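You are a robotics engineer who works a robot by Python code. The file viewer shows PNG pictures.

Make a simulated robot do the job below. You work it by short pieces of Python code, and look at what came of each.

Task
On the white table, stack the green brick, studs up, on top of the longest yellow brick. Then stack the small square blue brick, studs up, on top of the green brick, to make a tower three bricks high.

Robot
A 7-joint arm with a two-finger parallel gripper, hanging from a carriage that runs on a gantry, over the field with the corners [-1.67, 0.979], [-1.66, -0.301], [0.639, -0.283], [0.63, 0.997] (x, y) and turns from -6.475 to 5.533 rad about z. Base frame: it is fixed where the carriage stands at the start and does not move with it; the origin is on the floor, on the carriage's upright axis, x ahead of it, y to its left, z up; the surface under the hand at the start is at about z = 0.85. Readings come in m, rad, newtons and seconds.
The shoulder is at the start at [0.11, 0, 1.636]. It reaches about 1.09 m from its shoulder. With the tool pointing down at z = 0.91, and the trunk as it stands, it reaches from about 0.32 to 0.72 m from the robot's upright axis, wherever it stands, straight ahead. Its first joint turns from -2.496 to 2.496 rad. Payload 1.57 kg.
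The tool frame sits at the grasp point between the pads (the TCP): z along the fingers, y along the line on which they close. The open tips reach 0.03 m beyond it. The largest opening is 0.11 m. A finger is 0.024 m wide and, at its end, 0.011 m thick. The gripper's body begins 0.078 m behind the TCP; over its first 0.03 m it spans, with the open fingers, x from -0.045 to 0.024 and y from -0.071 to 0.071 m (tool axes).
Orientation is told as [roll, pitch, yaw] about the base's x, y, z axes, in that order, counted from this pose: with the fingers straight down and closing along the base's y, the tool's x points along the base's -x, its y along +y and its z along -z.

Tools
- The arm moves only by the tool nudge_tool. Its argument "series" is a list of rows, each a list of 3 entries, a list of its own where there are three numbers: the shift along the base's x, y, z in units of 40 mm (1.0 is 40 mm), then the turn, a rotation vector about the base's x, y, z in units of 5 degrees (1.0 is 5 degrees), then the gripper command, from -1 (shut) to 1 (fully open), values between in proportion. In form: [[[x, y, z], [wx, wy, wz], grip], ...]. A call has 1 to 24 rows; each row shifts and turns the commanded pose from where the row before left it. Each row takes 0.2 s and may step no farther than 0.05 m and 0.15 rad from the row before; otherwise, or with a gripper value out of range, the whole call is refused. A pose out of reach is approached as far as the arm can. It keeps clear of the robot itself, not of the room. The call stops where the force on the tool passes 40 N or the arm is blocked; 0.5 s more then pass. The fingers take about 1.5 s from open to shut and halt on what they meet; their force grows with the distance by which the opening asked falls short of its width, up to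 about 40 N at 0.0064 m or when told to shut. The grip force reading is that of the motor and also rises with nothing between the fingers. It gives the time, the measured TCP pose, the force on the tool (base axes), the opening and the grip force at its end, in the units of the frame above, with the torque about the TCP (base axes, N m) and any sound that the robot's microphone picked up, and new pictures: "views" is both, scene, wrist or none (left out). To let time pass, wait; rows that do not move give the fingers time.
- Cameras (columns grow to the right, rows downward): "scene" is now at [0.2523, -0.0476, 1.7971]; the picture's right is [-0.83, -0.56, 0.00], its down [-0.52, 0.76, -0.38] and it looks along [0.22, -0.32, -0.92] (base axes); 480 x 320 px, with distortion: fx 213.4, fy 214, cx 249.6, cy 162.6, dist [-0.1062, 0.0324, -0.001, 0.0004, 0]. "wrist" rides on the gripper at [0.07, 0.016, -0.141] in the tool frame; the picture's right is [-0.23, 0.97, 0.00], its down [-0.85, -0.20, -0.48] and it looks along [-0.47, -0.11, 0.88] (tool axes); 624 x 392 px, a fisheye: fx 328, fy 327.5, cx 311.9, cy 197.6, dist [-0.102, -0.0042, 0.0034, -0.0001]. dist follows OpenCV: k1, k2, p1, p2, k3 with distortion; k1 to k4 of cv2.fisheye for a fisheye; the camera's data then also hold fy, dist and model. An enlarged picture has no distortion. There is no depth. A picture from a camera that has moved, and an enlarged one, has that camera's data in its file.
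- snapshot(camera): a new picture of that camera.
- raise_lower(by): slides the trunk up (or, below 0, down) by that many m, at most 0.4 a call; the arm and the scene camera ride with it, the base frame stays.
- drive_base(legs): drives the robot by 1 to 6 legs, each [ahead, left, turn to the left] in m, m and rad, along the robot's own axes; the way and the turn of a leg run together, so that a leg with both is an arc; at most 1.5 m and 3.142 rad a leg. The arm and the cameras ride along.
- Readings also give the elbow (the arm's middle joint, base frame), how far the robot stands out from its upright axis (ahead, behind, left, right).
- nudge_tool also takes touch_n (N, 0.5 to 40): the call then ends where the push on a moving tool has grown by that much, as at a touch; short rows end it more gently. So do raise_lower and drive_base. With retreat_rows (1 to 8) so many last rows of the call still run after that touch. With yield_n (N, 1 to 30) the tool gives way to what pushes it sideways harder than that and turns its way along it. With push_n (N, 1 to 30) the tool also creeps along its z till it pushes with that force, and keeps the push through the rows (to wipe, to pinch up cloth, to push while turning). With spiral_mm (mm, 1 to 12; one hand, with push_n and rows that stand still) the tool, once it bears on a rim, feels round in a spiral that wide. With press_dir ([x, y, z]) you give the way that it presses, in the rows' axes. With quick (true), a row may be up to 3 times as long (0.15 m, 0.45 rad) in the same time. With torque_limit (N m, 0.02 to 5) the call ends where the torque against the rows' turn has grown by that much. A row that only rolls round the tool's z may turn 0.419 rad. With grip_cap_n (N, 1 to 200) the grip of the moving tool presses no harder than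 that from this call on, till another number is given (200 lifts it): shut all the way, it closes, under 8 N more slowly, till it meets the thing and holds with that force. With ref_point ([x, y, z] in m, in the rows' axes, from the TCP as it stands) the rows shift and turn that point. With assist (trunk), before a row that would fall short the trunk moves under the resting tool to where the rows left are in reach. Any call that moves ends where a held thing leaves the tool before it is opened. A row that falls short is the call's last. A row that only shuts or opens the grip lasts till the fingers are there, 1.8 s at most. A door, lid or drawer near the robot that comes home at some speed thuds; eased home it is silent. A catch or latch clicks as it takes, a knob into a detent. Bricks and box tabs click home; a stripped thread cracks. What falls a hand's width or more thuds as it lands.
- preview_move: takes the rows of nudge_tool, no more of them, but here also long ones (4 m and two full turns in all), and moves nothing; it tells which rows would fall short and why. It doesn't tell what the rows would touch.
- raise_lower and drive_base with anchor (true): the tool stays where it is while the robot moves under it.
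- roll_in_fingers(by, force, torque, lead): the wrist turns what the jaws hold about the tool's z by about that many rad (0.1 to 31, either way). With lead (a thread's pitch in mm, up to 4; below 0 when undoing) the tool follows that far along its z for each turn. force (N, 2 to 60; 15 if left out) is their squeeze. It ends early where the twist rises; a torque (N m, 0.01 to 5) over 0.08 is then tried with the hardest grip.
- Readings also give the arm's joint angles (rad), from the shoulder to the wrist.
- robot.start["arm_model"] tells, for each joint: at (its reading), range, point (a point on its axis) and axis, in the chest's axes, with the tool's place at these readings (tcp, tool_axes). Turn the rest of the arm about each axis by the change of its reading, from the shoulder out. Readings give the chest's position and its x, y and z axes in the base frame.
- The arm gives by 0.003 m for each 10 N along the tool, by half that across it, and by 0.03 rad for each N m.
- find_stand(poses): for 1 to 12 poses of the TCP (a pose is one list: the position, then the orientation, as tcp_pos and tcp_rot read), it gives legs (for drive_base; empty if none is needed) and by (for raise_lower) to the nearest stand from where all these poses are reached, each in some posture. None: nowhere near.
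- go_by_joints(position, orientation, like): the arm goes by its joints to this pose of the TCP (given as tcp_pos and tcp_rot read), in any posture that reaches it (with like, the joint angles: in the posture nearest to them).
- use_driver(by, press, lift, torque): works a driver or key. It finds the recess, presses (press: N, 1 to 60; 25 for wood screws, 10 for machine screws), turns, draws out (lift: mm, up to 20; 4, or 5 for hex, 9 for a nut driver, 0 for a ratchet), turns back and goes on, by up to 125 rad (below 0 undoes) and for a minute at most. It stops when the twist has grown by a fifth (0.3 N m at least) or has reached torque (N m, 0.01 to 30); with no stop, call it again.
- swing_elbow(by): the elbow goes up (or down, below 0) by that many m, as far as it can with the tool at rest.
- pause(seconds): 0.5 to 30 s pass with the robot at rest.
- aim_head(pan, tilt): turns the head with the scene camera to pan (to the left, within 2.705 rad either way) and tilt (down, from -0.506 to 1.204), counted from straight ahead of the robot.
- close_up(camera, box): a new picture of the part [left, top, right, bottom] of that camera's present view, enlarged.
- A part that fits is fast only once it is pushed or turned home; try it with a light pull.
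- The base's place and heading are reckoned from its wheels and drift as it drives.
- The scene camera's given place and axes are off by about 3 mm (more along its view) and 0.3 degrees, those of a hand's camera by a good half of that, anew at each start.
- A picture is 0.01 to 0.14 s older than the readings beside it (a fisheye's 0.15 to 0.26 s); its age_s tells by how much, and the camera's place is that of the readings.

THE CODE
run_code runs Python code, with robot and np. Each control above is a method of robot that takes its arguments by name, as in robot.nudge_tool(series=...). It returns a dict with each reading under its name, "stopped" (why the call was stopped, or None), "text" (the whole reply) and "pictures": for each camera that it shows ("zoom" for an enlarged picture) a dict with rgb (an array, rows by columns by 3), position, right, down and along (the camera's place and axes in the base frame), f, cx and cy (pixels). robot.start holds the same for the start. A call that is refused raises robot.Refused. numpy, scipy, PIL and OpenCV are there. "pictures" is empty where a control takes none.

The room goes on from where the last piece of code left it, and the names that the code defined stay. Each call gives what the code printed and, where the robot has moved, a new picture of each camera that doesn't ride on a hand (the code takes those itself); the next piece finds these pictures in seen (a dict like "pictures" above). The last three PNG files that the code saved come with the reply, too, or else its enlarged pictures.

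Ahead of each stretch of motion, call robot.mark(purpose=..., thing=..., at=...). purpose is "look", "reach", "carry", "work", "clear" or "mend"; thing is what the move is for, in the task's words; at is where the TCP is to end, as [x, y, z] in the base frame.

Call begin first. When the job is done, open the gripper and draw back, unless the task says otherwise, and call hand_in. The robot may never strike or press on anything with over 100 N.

Request:
begin()

```text
The code runs in /workdir/runs/start0.
clock: 0.0
tcp_pos: [0.6553, -0.0279, 1.0845]
tcp_rot: [0.0, 0.0, 0.0]
force: [0.6, 0.6, 0.6]
ft_torque: [-0.01, -0.02, 0.03]
grip_width: 0.11
grip_force: 0.1
joint angles: [-0.506, 0.209, 0.564, 0.323, 0.976, -0.686, 0.223]
elbow: [0.446, -0.075, 1.3212]
trunk travel left (down, up): [-0.489, 0.106]
robot x, y, heading: [0.0011, 0.0013, 0.0]
stands out: [0.716, 0.14, 0.122, 0.15]
chest position: [-0.0009, 0.0009, 1.5487]
chest axes: [[1.0, 0.0, 0.0], [0.0, 1.0, 0.0], [0.0, 0.0, 1.0]]
head pan, tilt: [-0.974, 1.178]
at 0 s; pictures: scene
```

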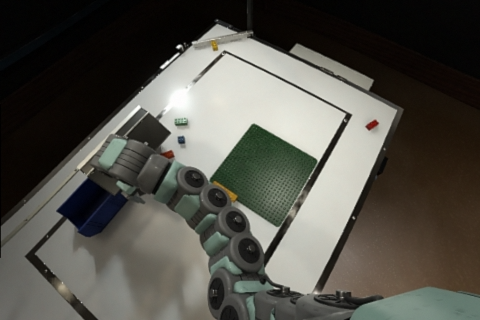

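```python
from PIL import Image
import cv2
print(robot.start.keys())
print(robot.start['arm_model'])
s=robot.snapshot(camera='scene'); w=robot.snapshot(camera='wrist')
print(s['text']); print(w['text'])
for k,v in s['pictures']['scene'].items():
    if k!='rgb': print(k,v)
for k,v in w['pictures']['wrist'].items():
    if k!='rgb': print(k,v)
Image.fromarray(s['pictures']['scene']['rgb']).resize((1440,960),Image.LANCZOS).save('scene0.png')
Image.fromarray(w['pictures']['wrist']['rgb']).resize((1248,784),Image.LANCZOS).save('wrist0.png')
```

```text
dict_keys(['stopped', 'text', 'clock', 'tcp_pos', 'tcp_rot', 'force', 'ft_torque', 'grip_width', 'grip_force', 'joint angles', 'elbow', 'trunk travel left (down, up)', 'robot x, y, heading', 'stands out', 'chest position', 'chest axes', 'head pan, tilt', 'pictures', 'arm_model'])
{'at': [-0.50702, 0.20926, 0.56357, 0.32323, 0.97546, -0.68661, 0.2234], 'range': [[-2.46091, 2.46091], [-0.41888, 0.64577], [-0.62832, 0.62832], [-0.29671, 0.64577], [-2.86234, 2.86234], [-0.68068, 0.68068], [-3.00197, 3.00197]], 'point': [[0.11, 0.0, 0.085], [0.145, 0.0194, -0.1232], [0.2236, 0.0233, -0.2205], [0.4463, -0.0759, -0.2287], [0.5024, -0.0632, -0.1981], [0.6558, -0.0284, -0.2335], [0.6558, -0.0284, -0.2935]], 'axis': [[0.0, 0.0, -1.0], [1.4567, -2.6226, 0.0], [-1.4148, -0.7858, -1.1751], [-1.0216, -2.5321, 2.9231], [0.8609, 0.1951, 0.4699], [0.6631, -2.9258, -0.0003], [-0.0001, 0.0001, -1.0]], 'slides': [False, False, False, False, False, False, False], 'tcp': [0.6558, -0.0284, -0.4665], 'tool_axes': [[-1.0, 0.0005, 0.0001], [0.0005, 1.0, 0.0001], [-0.0001, 0.0001, -1.0]]}
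taken
taken
position [ 0.2523 -0.0476  1.7971]
right [-0.8269 -0.5623  0.    ]
down [-0.5195  0.7639 -0.3829]
along [ 0.2153 -0.3166 -0.9238]
f 213.4
cx 249.6
cy 162.6
fy 214.0
dist [-0.1062  0.0324 -0.001   0.0004  0.    ]
model radial
age_s 0.091
position [ 0.5859 -0.0118  1.2247]
right [ 2.288e-01  9.734e-01 -6.000e-04]
down [ 0.8548 -0.2005  0.4786]
along [ 0.4658 -0.11   -0.878 ]
f 328.0
cx 311.9
cy 197.6
fy 327.5
dist [-1.02e-01 -4.20e-03  3.40e-03 -1.00e-04]
model fisheye
age_s 0.249
at 0 s; pictures: scene0.png, wrist0.png
```

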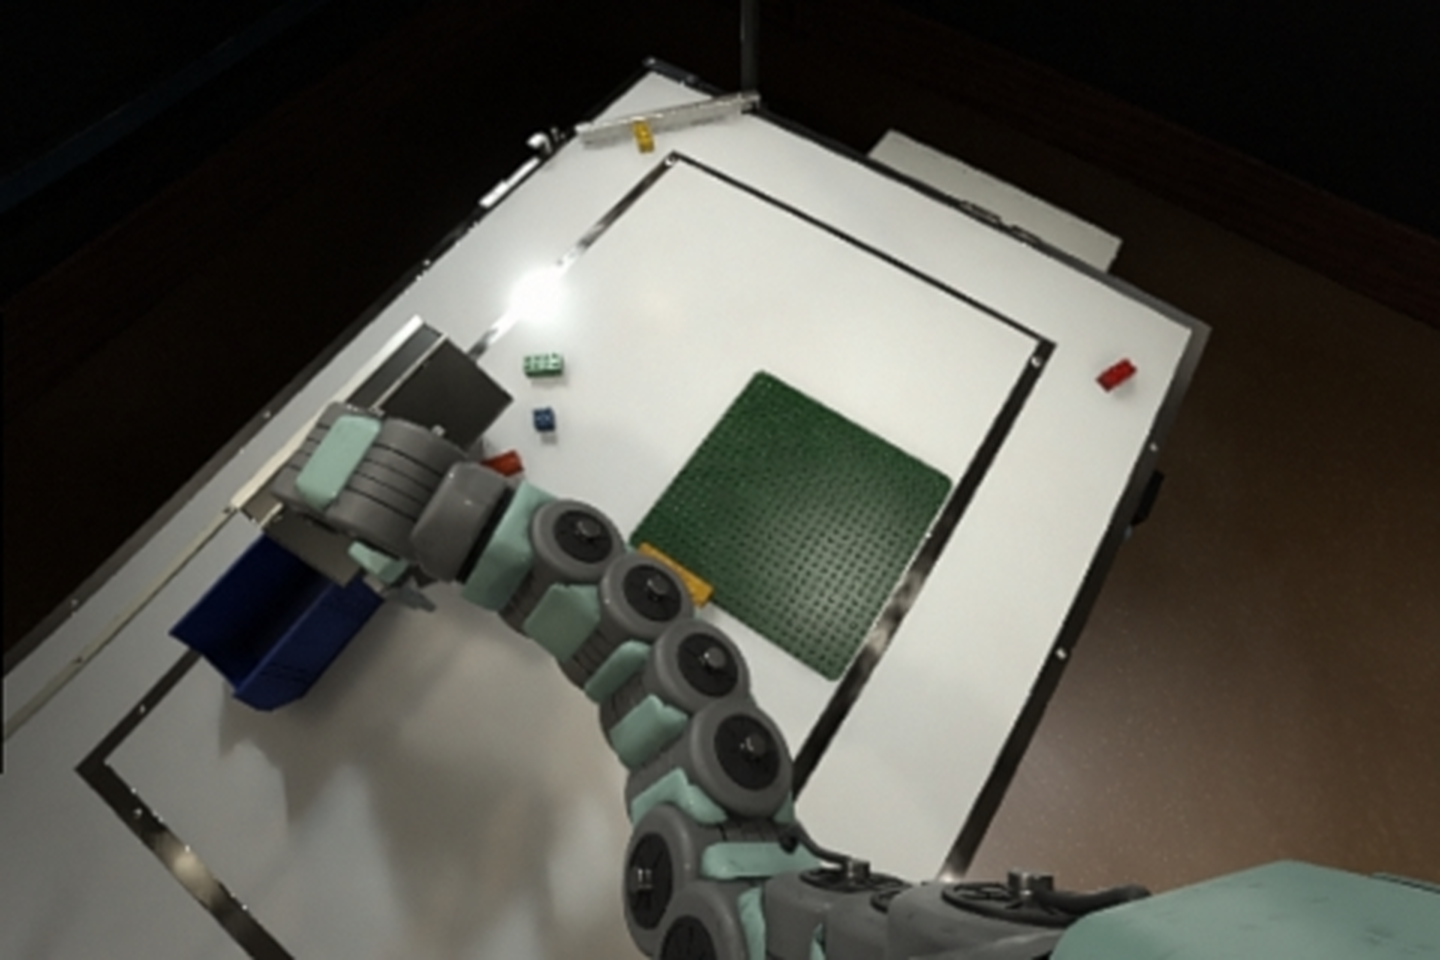

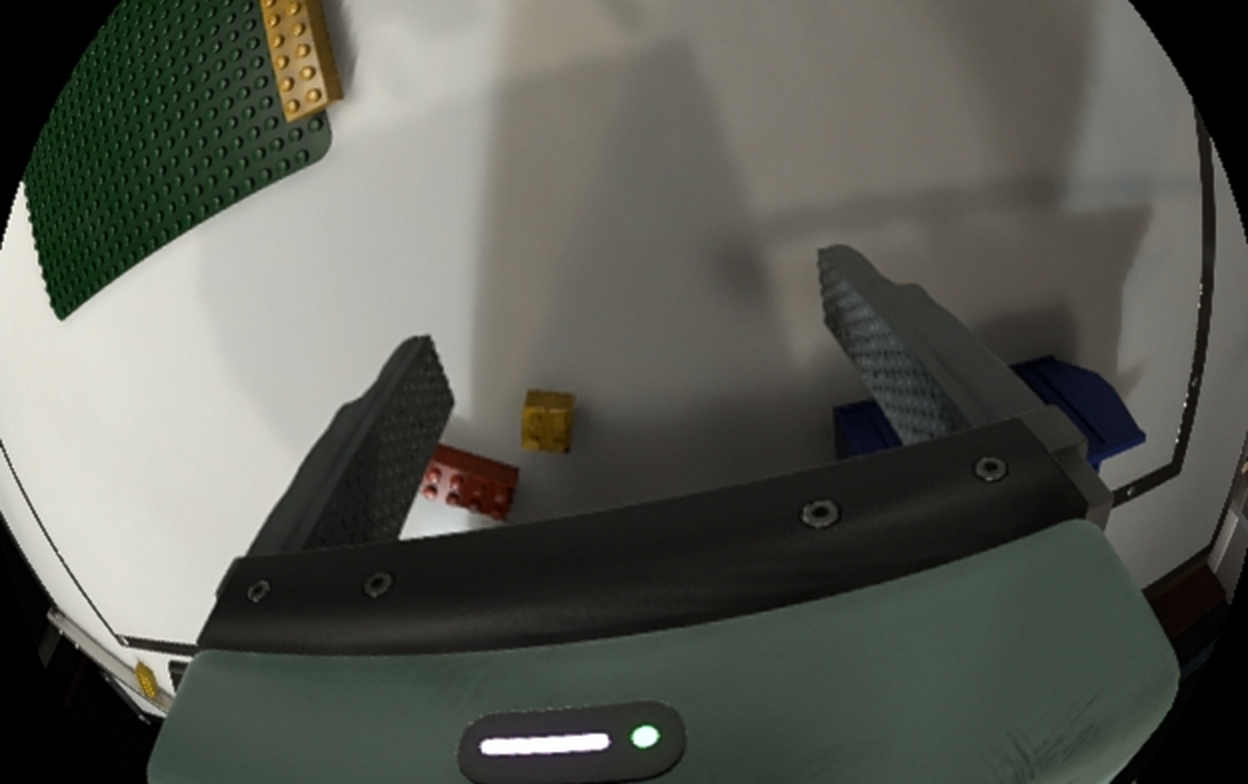

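```python
def cu(cam,box,name=None,scale=None):
    r=robot.close_up(camera=cam,box=box)
    p=r['pictures']['zoom']
    im=Image.fromarray(p['rgb'])
    if scale: im=im.resize((int(im.width*scale),int(im.height*scale)),Image.LANCZOS)
    if name: im.save(name)
    print(name,p['rgb'].shape,{k:(np.round(v,4) if not isinstance(v,str) else v) for k,v in p.items() if k!='rgb'})
    return p
z1=cu('scene',[150,105,225,165],'z1.png',2)
z2=cu('scene',[195,165,270,215],'z2.png',2)
z3=cu('scene',[180,20,255,70],'z3.png',2)
```

```text
z1.png (320, 480, 3) {'position': array([ 0.2523, -0.0476,  1.7971]), 'right': array([-0.8269, -0.5623,  0.    ]), 'down': array([-0.5195,  0.7639, -0.3829]), 'along': array([ 0.2153, -0.3166, -0.9238]), 'f': np.float64(1109.4), 'cx': np.float64(570.8), 'cy': np.float64(307.1), 'age_s': np.float64(0.091)}
z2.png (320, 480, 3) {'position': array([ 0.2523, -0.0476,  1.7971]), 'right': array([-0.8269, -0.5623,  0.    ]), 'down': array([-0.5195,  0.7639, -0.3829]), 'along': array([ 0.2153, -0.3166, -0.9238]), 'f': np.float64(1349.4), 'cx': np.float64(350.1), 'cy': np.float64(-15.1), 'age_s': np.float64(0.091)}
z3.png (320, 480, 3) {'position': array([ 0.2523, -0.0476,  1.7971]), 'right': array([-0.8269, -0.5623,  0.    ]), 'down': array([-0.5195,  0.7639, -0.3829]), 'along': array([ 0.2153, -0.3166, -0.9238]), 'f': np.float64(1223.7), 'cx': np.float64(434.4), 'cy': np.float64(859.0), 'age_s': np.float64(0.091)}
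at 0 s; pictures: z1.png, z2.png, z3.png
```

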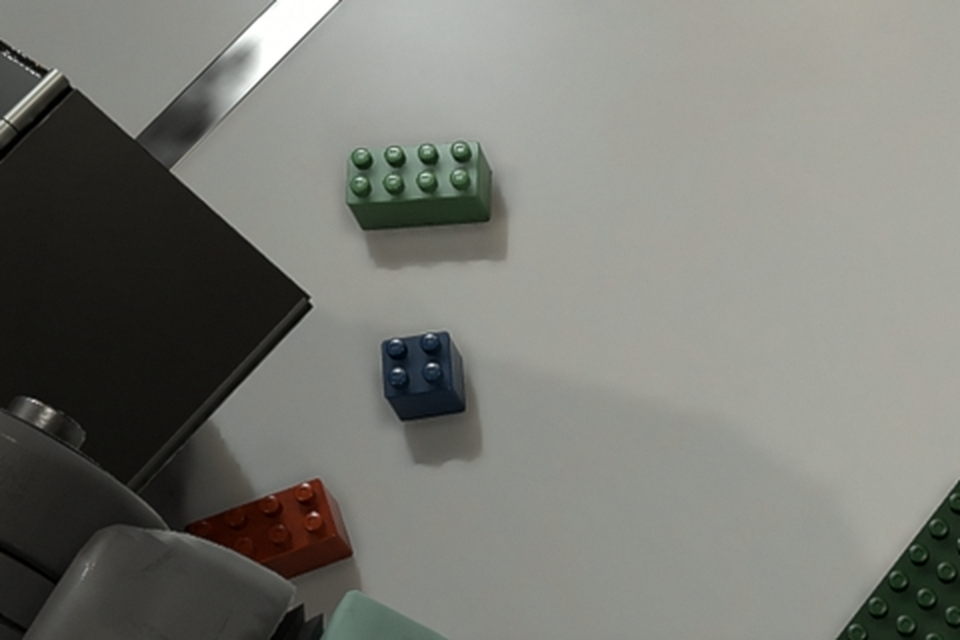

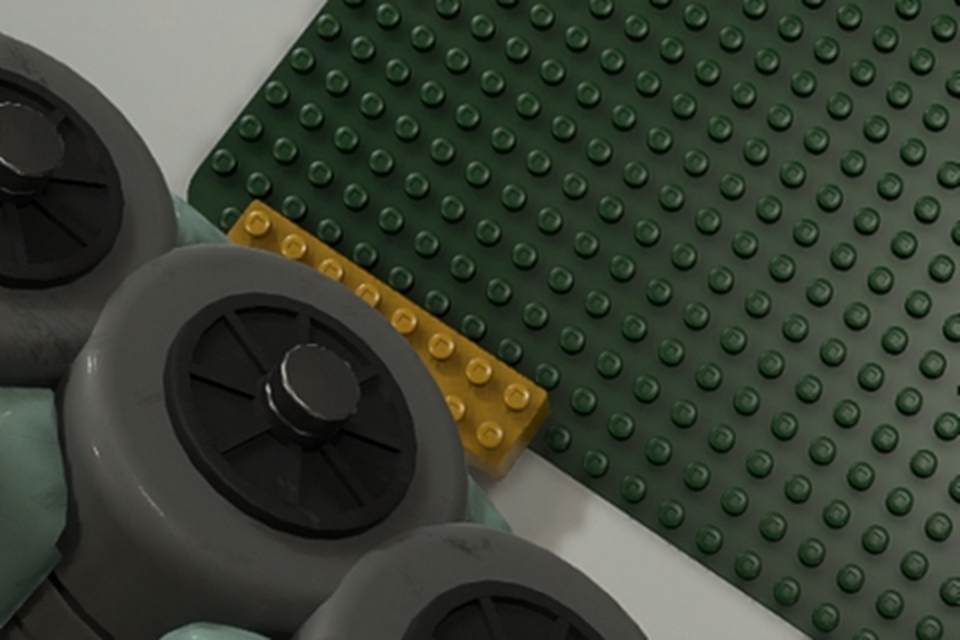

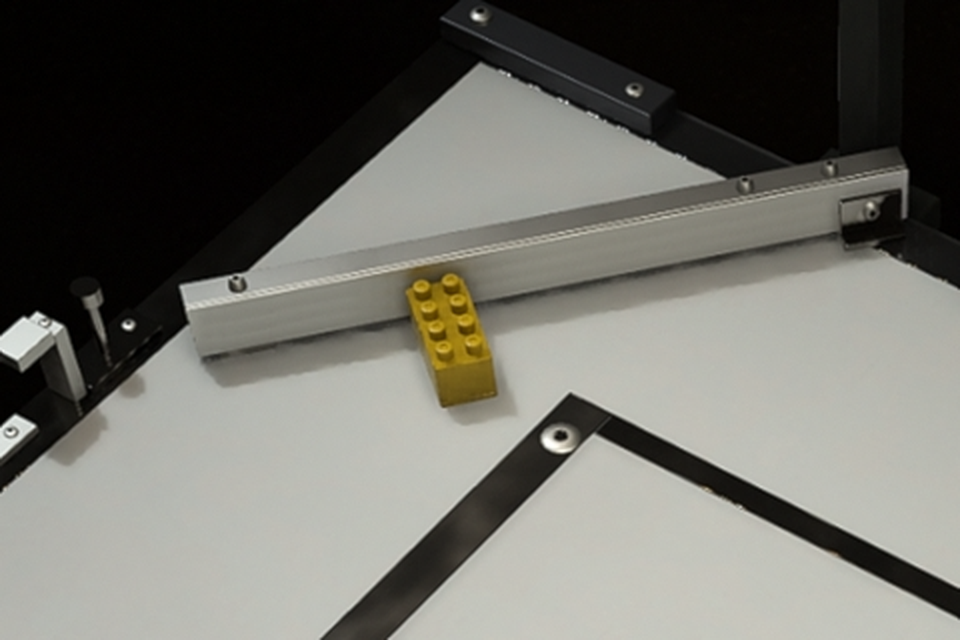

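```python
def ray(p,u,v):
    f=p['f']; fy=p.get('fy',f)
    if p.get('model')=='fisheye':
        K=np.array([[f,0,p['cx']],[0,fy,p['cy']],[0,0,1.]])
        x,y=cv2.fisheye.undistortPoints(np.array([[[u,v]]],float),K,np.array(p['dist'],float))[0,0]
    elif p.get('model')=='radial':
        K=np.array([[f,0,p['cx']],[0,fy,p['cy']],[0,0,1.]])
        x,y=cv2.undistortPoints(np.array([[[u,v]]],float),K,np.array(p['dist'],float))[0,0]
    else:
        x=(u-p['cx'])/f; y=(v-p['cy'])/fy
    d=x*np.array(p['right'])+y*np.array(p['down'])+np.array(p['along'])
    return np.array(p['position'],float),d/np.linalg.norm(d)
def onz(p,u,v,z):
    o,d=ray(p,u,v); return o+d*(z-o[2])/d[2]
def proj(p,P):
    P=np.atleast_2d(P)-np.array(p['position'])
    R=np.array([p['right'],p['down'],p['along']])
    c=P@R.T; f=p['f']; fy=p.get('fy',f)
    K=np.array([[f,0,p['cx']],[0,fy,p['cy']],[0,0,1.]])
    if p.get('model')=='fisheye':
        return cv2.fisheye.projectPoints(c[None],np.zeros(3),np.zeros(3),K,np.array(p['dist'],float))[0][0]
    if p.get('model')=='radial':
        return cv2.projectPoints(c,np.zeros(3),np.zeros(3),K,np.array(p['dist'],float))[0][:,0]
    return np.c_[c[:,0]/c[:,2]*f+p['cx'],c[:,1]/c[:,2]*fy+p['cy']]
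np.set_printoptions(precision=4,suppress=True)
for n,p,pts in [('green',z1,[(361,157),(461,150),(359,184),(460,177)]),('blue',z1,[(396,347),(430,341),(399,377),(433,371)]),('yel',z2,[(257,221),(517,396),(490,434)]),('box',z1,[(310,297),(75,90),(130,490)]),('red',z1,[(305,492),(313,522)])]:
    for u,v in pts: print(n,onz(p,u/2,v/2,0.873))
w1=cu('wrist',[100,0,220,100],'w1.png',2)
w2=cu('wrist',[190,170,320,280],'w2.png',2)
z4=cu('scene',[20,90,200,250],'z4.png',2)
```

```text
green [ 0.923  -0.3497  0.873 ]
green [ 0.885  -0.3805  0.873 ]
green [ 0.9133 -0.3374  0.873 ]
green [ 0.875  -0.3683  0.873 ]
blue [ 0.8374 -0.2789  0.873 ]
blue [ 0.8262 -0.2904  0.873 ]
blue [ 0.8255 -0.2675  0.873 ]
blue [ 0.8143 -0.2789  0.873 ]
yel [ 0.5439 -0.1951  0.873 ]
yel [ 0.4301 -0.1957  0.873 ]
yel [ 0.43   -0.1796  0.873 ]
box [ 0.8898 -0.2763  0.873 ]
box [ 1.0679 -0.2991  0.873 ]
box [ 0.8886 -0.1531  0.873 ]
red [ 0.8212 -0.1977  0.873 ]
red [ 0.8077 -0.1884  0.873 ]
w1.png (624, 624, 3) {'position': array([ 0.5859, -0.0118,  1.2247]), 'right': array([ 0.2288,  0.9734, -0.0006]), 'down': array([ 0.8548, -0.2005,  0.4786]), 'along': array([ 0.4658, -0.11  , -0.878 ]), 'f': np.float64(790.1), 'cx': np.float64(863.4), 'cy': np.float64(842.2), 'age_s': np.float64(0.249)}
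w2.png (624, 624, 3) {'position': array([ 0.5859, -0.0118,  1.2247]), 'right': array([ 0.2288,  0.9734, -0.0006]), 'down': array([ 0.8548, -0.2005,  0.4786]), 'along': array([ 0.4658, -0.11  , -0.878 ]), 'f': np.float64(1436.8), 'cx': np.float64(587.6), 'cy': np.float64(177.5), 'age_s': np.float64(0.249)}
z4.png (320, 480, 3) {'position': array([ 0.2523, -0.0476,  1.7971]), 'right': array([-0.8269, -0.5623,  0.    ]), 'down': array([-0.5195,  0.7639, -0.3829]), 'along': array([ 0.2153, -0.3166, -0.9238]), 'f': np.float64(390.5), 'cx': np.float64(500.5), 'cy': np.float64(144.2), 'age_s': np.float64(0.091)}
at 0 s; pictures: w1.png, w2.png, z4.png
```

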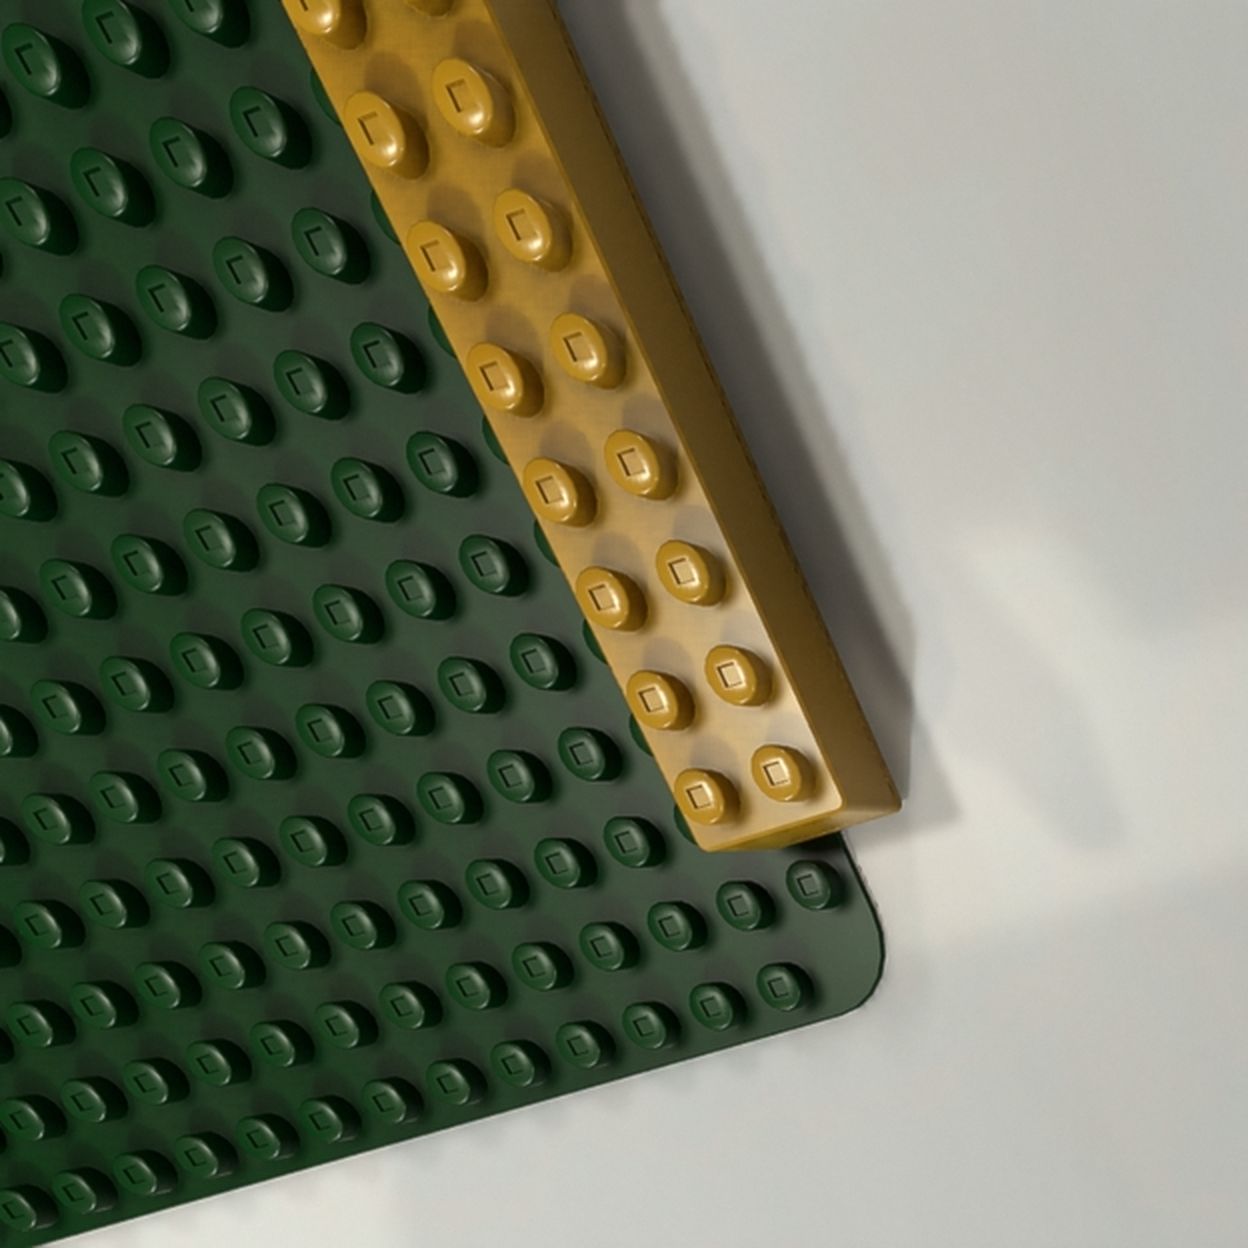

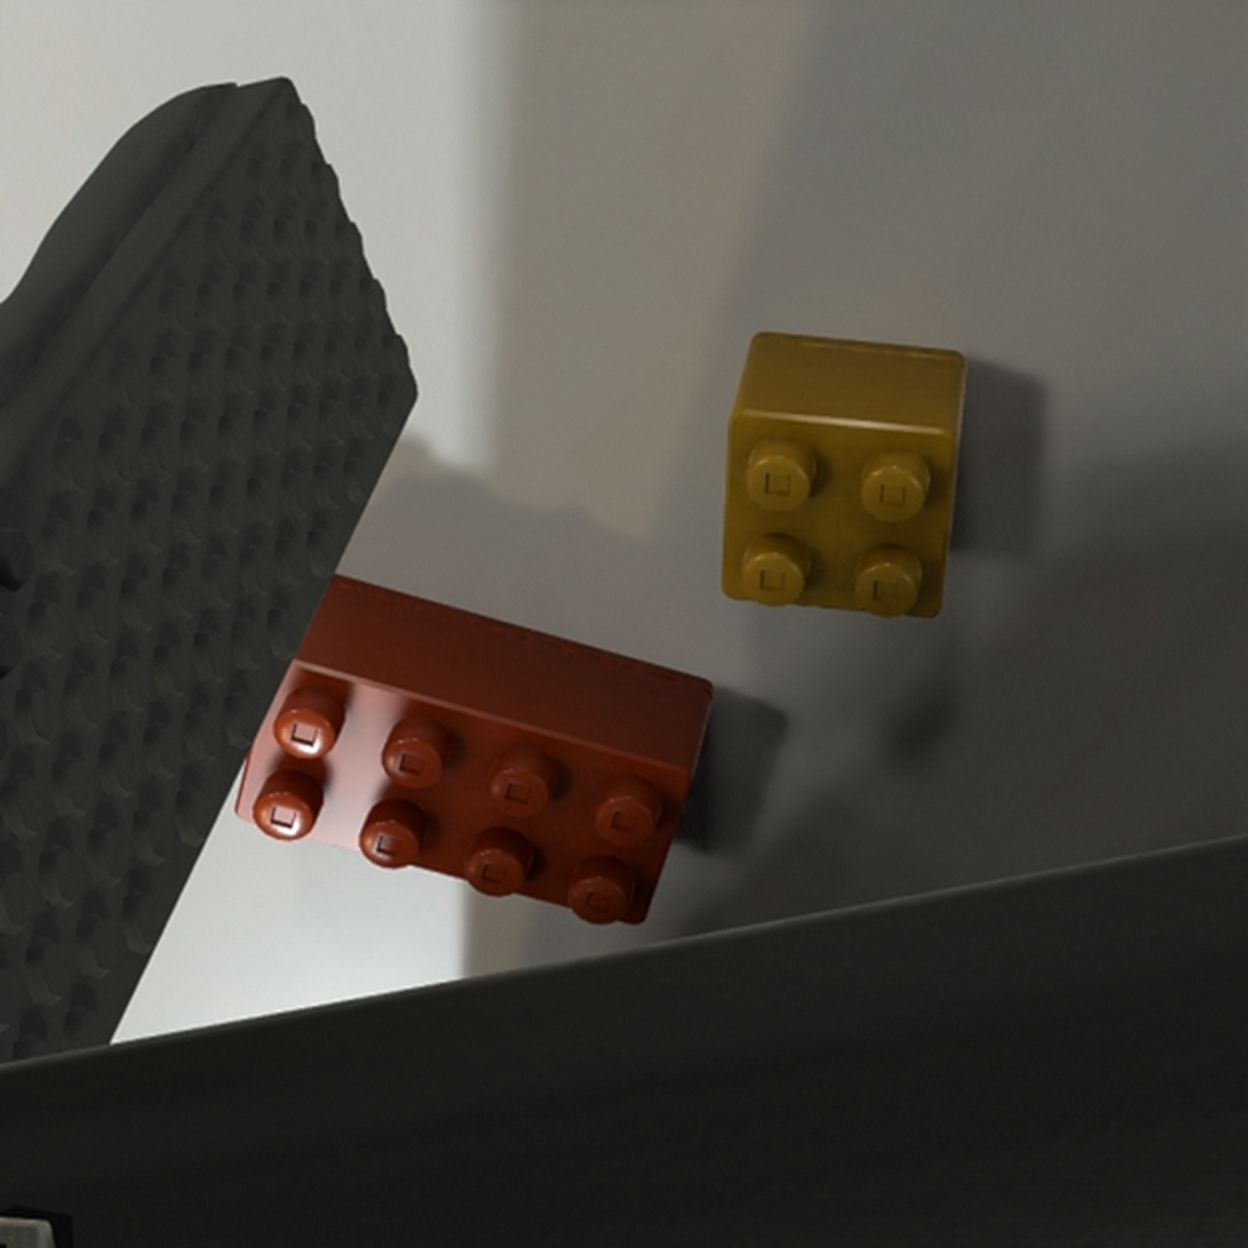

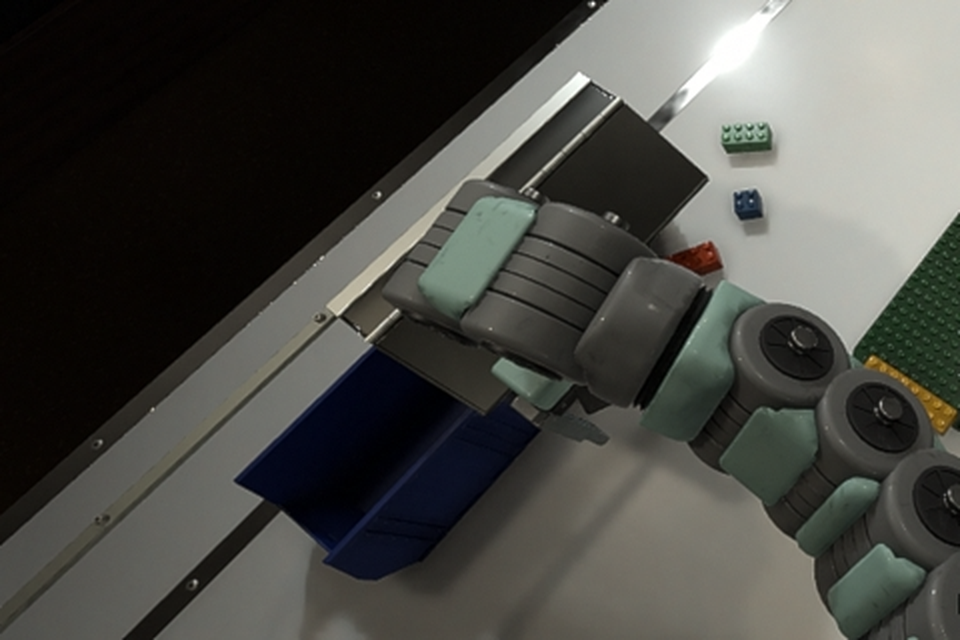

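```python
from scipy.optimize import least_squares
from scipy.spatial.transform import Rotation as Rot
def tri(*obs):
    A=np.zeros((3,3));b=np.zeros(3);rs=[]
    for p,u,v in obs:
        o,d=ray(p,u,v);M=np.eye(3)-np.outer(d,d);A+=M;b+=M@o;rs.append((o,M))
    X=np.linalg.solve(A,b);return X,[round(float(np.linalg.norm(M@(X-o))),4) for o,M in rs]
h=lambda u:(u+0.5)/2-0.5
print('yel stud far/inner',tri((z2,h(257),h(221)),(w1,h(699),h(796))))
print('yel stud 7th/inner',tri((z2,h(478),h(370)),(w1,h(375),h(130))))
print('plate stud corner',tri((z2,h(224),h(160)),(w1,h(778),h(986))))
def fitgrid(p,obs,pitch=0.016,x0=None,flat=False):
    L=np.array([[i*pitch,j*pitch,0] for i,j,u,v in obs]);U=np.array([[u,v] for i,j,u,v in obs])
    def res(x):
        R=Rot.from_euler('xyz',[0,0,x[3]] if flat else [x[4],x[5],x[3]]).as_matrix()
        return (proj(p,L@R.T+x[:3])-U).ravel()
    r=least_squares(res,np.r_[x0,[] if flat else [0,0]])
    return r.x,np.sqrt(np.mean(r.fun**2))
yo=[(0,0,699,796),(0,1,777,772),(-1,0,652,699),(-1,1,731,674),(-2,0,603,597),(-2,1,683,571),(-3,0,551,490),(-3,1,632,463),(-4,0,495,377),(-4,1,578,348),(-5,0,437,257),(-5,1,522,226),(-6,0,375,130),(-6,1,462,97)]
yo=[(i,j,h(u),h(v)) for i,j,u,v in yo]
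print('yel',fitgrid(w1,yo,x0=[0.54,-0.19,0.875,0]),fitgrid(w1,yo,x0=[0.54,-0.19,0.875,0],flat=True))
po=[(0,-1,778,986),(0,-2,710,1006),(0,-3,644,1026),(0,-4,579,1044),(0,-5,514,1063),(-1,0,808,884),(-1,-1,738,905),(-1,-2,669,926),(-1,-3,601,945),(-1,-4,534,965),(-2,-2,626,840),(-2,-3,557,861),(-3,-2,581,752),(-4,-2,533,659),(-5,-2,483,563),(-6,-2,432,461),(-7,-2,376,353),(-8,-2,318,240),(-9,-2,256,121),(-9,-3,177,151),(-9,-4,99,181),(-8,-3,240,268),(-6,-3,356,486)]
po=[(i,j,h(u),h(v)) for i,j,u,v in po]
print('plate',fitgrid(w1,po,x0=[0.57,-0.19,0.855,0]),fitgrid(w1,po,x0=[0.57,-0.19,0.855,0],flat=True))
```

```text
yel stud far/inner (array([ 0.5381, -0.1925,  0.8944]), [0.001, 0.001])
yel stud 7th/inner (array([ 0.4441, -0.1942,  0.8917]), [0.0018, 0.0018])
plate stud corner (array([ 0.5692, -0.2075,  0.8716]), [0.0009, 0.0009])
yel (array([ 0.537 , -0.1999,  0.8823,  0.0124, -0.0007,  0.002 ]), np.float64(0.19473293808127046)) (array([ 0.5371, -0.1997,  0.8826,  0.0133]), np.float64(0.1969455641017325))
plate (array([ 0.5691, -0.1991,  0.8595,  0.0118,  0.0071,  0.0005]), np.float64(0.2378157733442477)) (array([ 0.569 , -0.1991,  0.8591,  0.0123]), np.float64(0.2752814112040776))
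at 0 s; pictures: none, as the robot has not moved
```

```python
def vert(p,uvtop,uvbot,ztop):
    T=onz(p,*uvtop,ztop);o,d=ray(p,*uvbot)
    t=((T-o)[:2]@d[:2])/(d[:2]@d[:2]);B=o+t*d
    return T,B
for zt in (0.8781,0.8775,0.879):print(vert(w1,(h(843),h(809)),(h(902),h(807)),zt))
o=[(0,0,778,483),(0,1,892,492),(1,0,772,579),(1,1,885,589)]
x,e=fitgrid(w2,[(i,j,h(u),h(v)) for i,j,u,v in o],x0=[0.75,-0.1,0.875,0],flat=True);print(x,e)
print(vert(w2,(h(955),h(432)),(h(966),h(352)),x[2]-0.0045))
o=[(0,0,304,734),(0,1,410,762),(0,2,517,791),(0,3,623,819),(1,0,282,817),(1,1,387,845),(1,2,493,874),(1,3,598,902)]
x,e=fitgrid(w2,[(i,j,h(u),h(v)) for i,j,u,v in o],x0=[0.8,-0.18,0.875,0],flat=True);print(x,e)
print(vert(w2,(h(692),h(770)),(h(713),h(682)),x[2]-0.0045))
print(tri((z1,h(305),h(492)),(w2,h(282),h(817))),tri((z1,h(313),h(522)),(w2,h(304),h(734))))
o=[(0,0,361,156),(1,0,394,154),(2,0,428,152),(3,0,461,149),(0,1,359,183),(1,1,393,181),(2,1,426,179),(3,1,460,177)]
print(fitgrid(z1,[(-i,j,h(u),h(v)) for i,j,u,v in o],x0=[0.92,-0.35,0.875,0.6],flat=True))
for yaw_off in (0,-np.pi/2,-np.pi):
    P=[[0.895,-0.357,0.885,0,0,0.68+yaw_off],[0.895,-0.357,1.0,0,0,0.68+yaw_off],[0.485,-0.19,0.91,0,0,0+yaw_off],[0.485,-0.19,1.0,0,0,0+yaw_off],[0.822,-0.277,0.885,0,0,0.8+yaw_off]]
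    print(yaw_off,robot.find_stand(poses=P)['text'])
```

```text
(array([ 0.5446, -0.1766,  0.8781]), array([ 0.5441, -0.1765,  0.8532]))
(array([ 0.5446, -0.1769,  0.8775]), array([ 0.5441, -0.1768,  0.8525]))
(array([ 0.5447, -0.1762,  0.879 ]), array([ 0.5442, -0.1761,  0.8541]))
[ 0.7745 -0.1133  0.8823 -0.3382] 0.28776329284345087
(array([ 0.7747, -0.088 ,  0.8778]), array([ 0.7748, -0.088 ,  0.8544]))
[ 0.7991 -0.1929  0.8833 -0.5657] 0.44032507476980115
(array([ 0.8214, -0.1413,  0.8788]), array([ 0.8213, -0.1414,  0.8562]))
(array([ 0.8049, -0.1939,  0.8974]), [0.0014, 0.0014]) (array([ 0.7907, -0.1844,  0.8994]), [0.0013, 0.0013])
(array([ 0.9111, -0.3446,  0.8907,  0.6753]), np.float64(0.18555669534712288))
0 legs: [[0.6, 0.0, 0.0]]
by: 0.0
-1.5707963267948966 legs: [[0.6, 0.0, 0.0]]
by: 0.0
-3.141592653589793 legs: [[0.6, 0.0, 0.0]]
by: 0.0
at 0 s; pictures: scene
```

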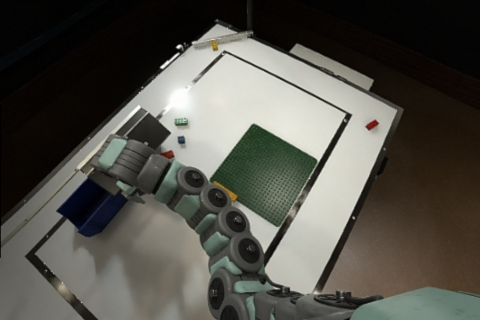

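```python
z5=cu('scene',[100,95,190,160],'z5.png',2.5)
z6=cu('scene',[45,145,150,240],'z6.png',2.5)
w3=cu('wrist',[400,130,624,350],'w3.png',1.6)
```

```text
z5.png (320, 480, 3) {'position': array([ 0.2523, -0.0476,  1.7971]), 'right': array([-0.8269, -0.5623,  0.    ]), 'down': array([-0.5195,  0.7639, -0.3829]), 'along': array([ 0.2153, -0.3166, -0.9238]), 'f': np.float64(994.6), 'cx': np.float64(749.4), 'cy': np.float64(331.8), 'age_s': np.float64(0.091)}
z6.png (320, 480, 3) {'position': array([ 0.2523, -0.0476,  1.7971]), 'right': array([-0.8269, -0.5623,  0.    ]), 'down': array([-0.5195,  0.7639, -0.3829]), 'along': array([ 0.2153, -0.3166, -0.9238]), 'f': np.float64(661.0), 'cx': np.float64(743.9), 'cy': np.float64(58.1), 'age_s': np.float64(0.091)}
w3.png (624, 624, 3) {'position': array([ 0.5859, -0.0118,  1.2247]), 'right': array([ 0.2288,  0.9734, -0.0006]), 'down': array([ 0.8548, -0.2005,  0.4786]), 'along': array([ 0.4658, -0.11  , -0.878 ]), 'f': np.float64(242.1), 'cx': np.float64(104.6), 'cy': np.float64(104.6), 'age_s': np.float64(0.249)}
at 0 s; pictures: z5.png, z6.png, w3.png
```

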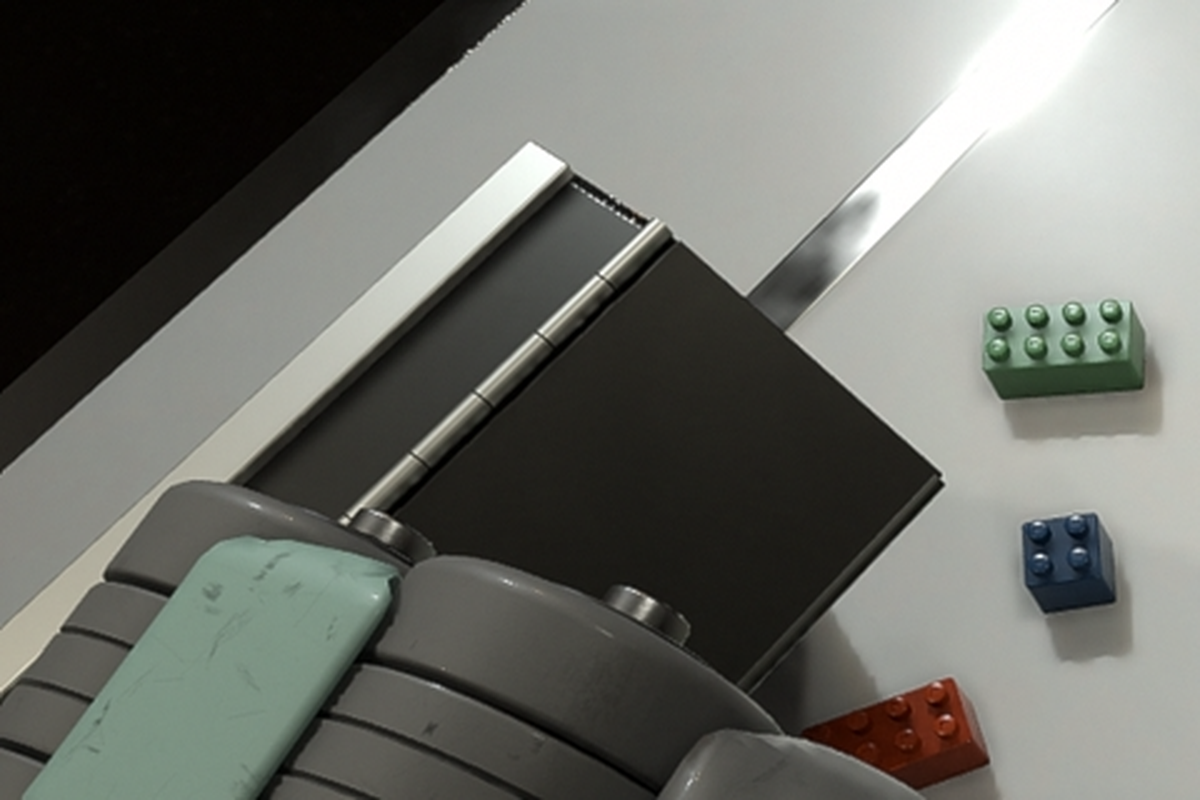

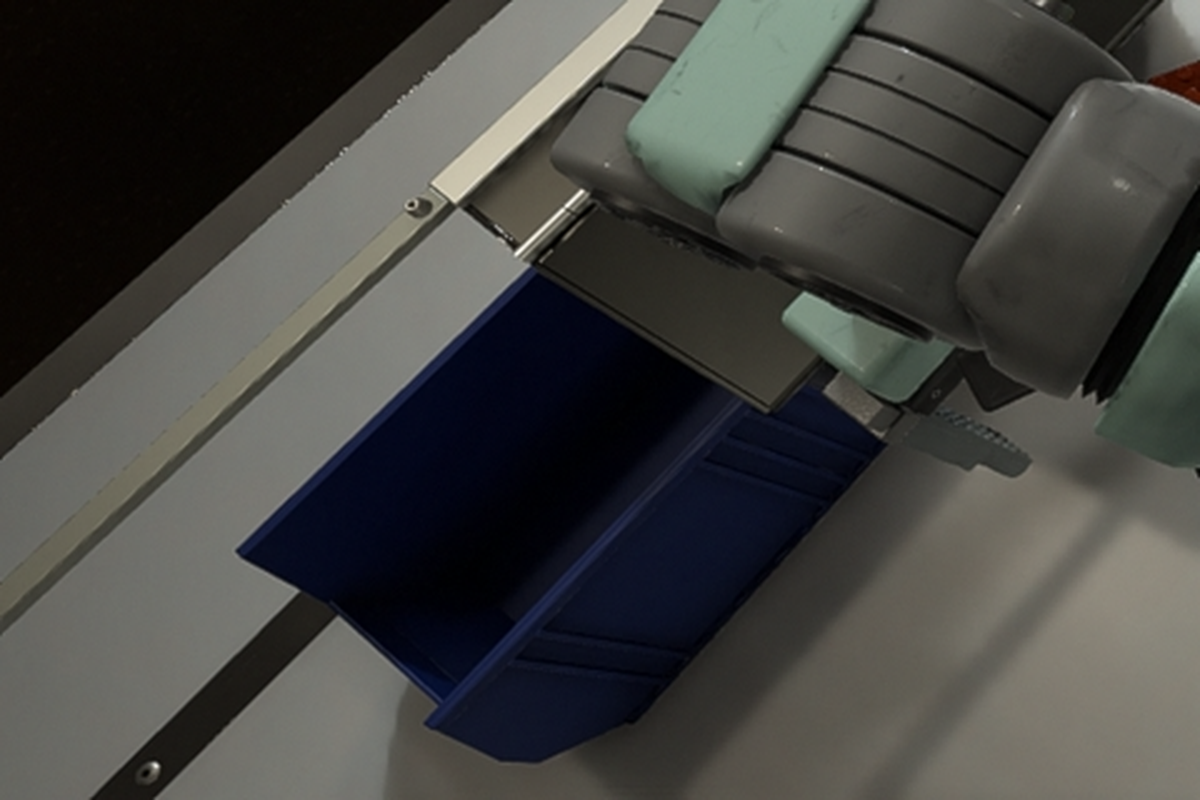

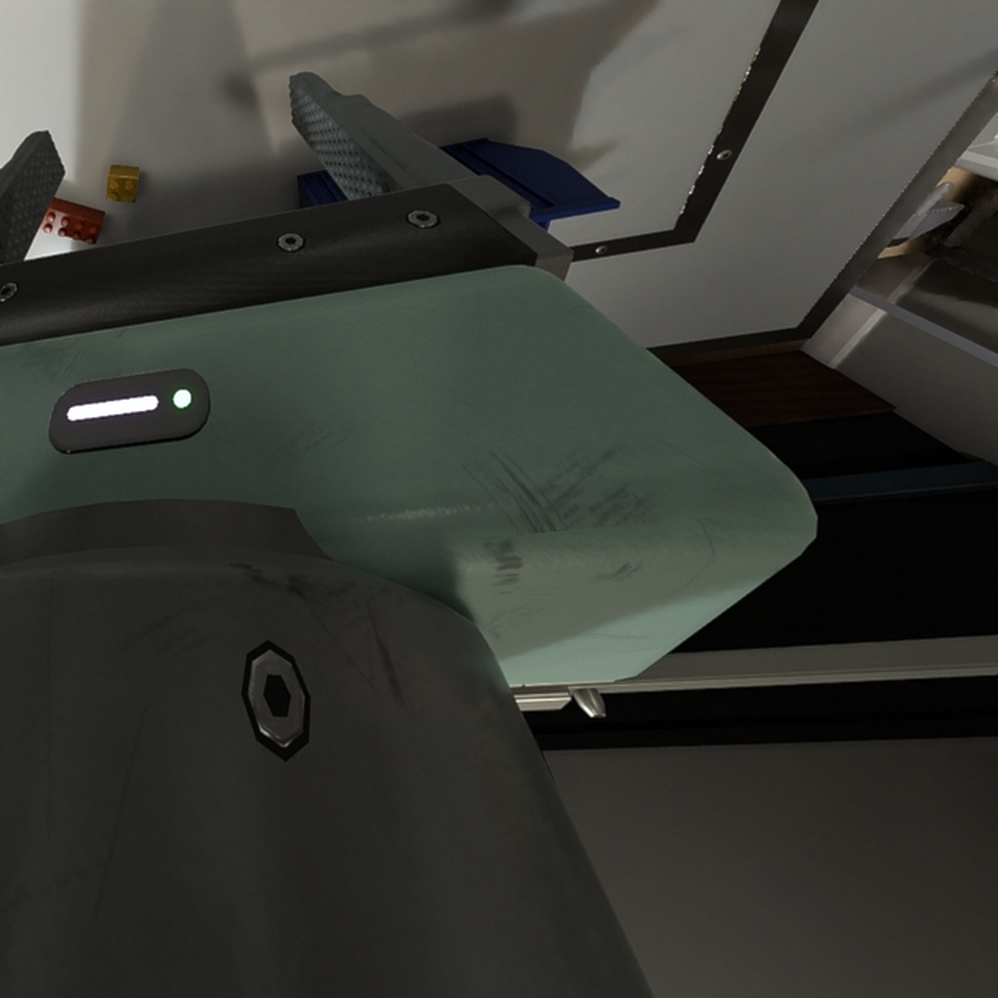

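```python
g=lambda u,s:(u+0.5)/s-0.5
print('screw',tri((z6,g(412,2.5),g(204,2.5)),(w3,g(598,1.6),g(715,1.6))))
print('bar end',tri((z6,g(455,2.5),g(203,2.5)),(w3,g(566,1.6),g(708,1.6))))
print('bin corner',tri((z6,g(425,2.5),g(724,2.5)),(w3,g(619,1.6),g(208,1.6))))
for z in (1.3,1.25,1.2,1.15,1.1,1.05):
    print(z,'barend',onz(z5,g(570,2.5),g(168,2.5),z),'hinge',onz(z5,g(662,2.5),g(225,2.5),z),'corner',onz(z5,g(942,2.5),g(478,2.5),z),'| hinge2',onz(z6,g(523,2.5),g(256,2.5),z),'corner2',onz(z6,g(768,2.5),g(412,2.5),z))
w4=cu('wrist',[0,200,200,392],'w4.png',1.6)
w5=cu('wrist',[480,220,624,392],'w5.png',1.6)
w6=cu('wrist',[0,0,624,392],'w6.png',1.6)
```

```text
screw (array([0.8427, 0.0812, 1.1975]), [0.0013, 0.0013])
bar end (array([0.8304, 0.0701, 1.197 ]), [0.0029, 0.0029])
bin corner (array([0.8383, 0.2953, 0.9712]), [0.0009, 0.0009])
1.3 barend [ 0.7286 -0.1838  1.3   ] hinge [ 0.6981 -0.1843  1.3   ] corner [ 0.5947 -0.1699  1.3   ] | hinge2 [0.6974 0.0516 1.3   ] corner2 [0.5945 0.0422 1.3   ]
1.25 barend [ 0.7765 -0.1975  1.25  ] hinge [ 0.7429 -0.198   1.25  ] corner [ 0.6291 -0.1822  1.25  ] | hinge2 [0.7422 0.0615 1.25  ] corner2 [0.6289 0.0513 1.25  ]
1.2 barend [ 0.8244 -0.2112  1.2   ] hinge [ 0.7878 -0.2118  1.2   ] corner [ 0.6636 -0.1945  1.2   ] | hinge2 [0.7869 0.0715 1.2   ] corner2 [0.6633 0.0603 1.2   ]
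1.15 barend [ 0.8723 -0.2249  1.15  ] hinge [ 0.8326 -0.2255  1.15  ] corner [ 0.698  -0.2069  1.15  ] | hinge2 [0.8317 0.0815 1.15  ] corner2 [0.6978 0.0694 1.15  ]
1.1 barend [ 0.9202 -0.2385  1.1   ] hinge [ 0.8775 -0.2393  1.1   ] corner [ 0.7324 -0.2192  1.1   ] | hinge2 [0.8765 0.0915 1.1   ] corner2 [0.7322 0.0784 1.1   ]
1.05 barend [ 0.9681 -0.2522  1.05  ] hinge [ 0.9223 -0.253   1.05  ] corner [ 0.7669 -0.2315  1.05  ] | hinge2 [0.9213 0.1014 1.05  ] corner2 [0.7666 0.0874 1.05  ]
w4.png (624, 624, 3) {'position': array([ 0.5859, -0.0118,  1.2247]), 'right': array([ 0.2288,  0.9734, -0.0006]), 'down': array([ 0.8548, -0.2005,  0.4786]), 'along': array([ 0.4658, -0.11  , -0.878 ]), 'f': np.float64(292.0), 'cx': np.float64(626.1), 'cy': np.float64(-2.4), 'age_s': np.float64(0.249)}
w5.png (624, 624, 3) {'position': array([ 0.5859, -0.0118,  1.2247]), 'right': array([ 0.2288,  0.9734, -0.0006]), 'down': array([ 0.8548, -0.2005,  0.4786]), 'along': array([ 0.4658, -0.11  , -0.878 ]), 'f': np.float64(302.0), 'cx': np.float64(-23.7), 'cy': np.float64(-23.7), 'age_s': np.float64(0.249)}
w6.png (624, 624, 3) {'position': array([ 0.5859, -0.0118,  1.2247]), 'right': array([ 0.2288,  0.9734, -0.0006]), 'down': array([ 0.8548, -0.2005,  0.4786]), 'along': array([ 0.4658, -0.11  , -0.878 ]), 'f': np.float64(145.5), 'cx': np.float64(311.8), 'cy': np.float64(311.8), 'age_s': np.float64(0.249)}
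at 0 s; pictures: w4.png, w5.png, w6.png
```

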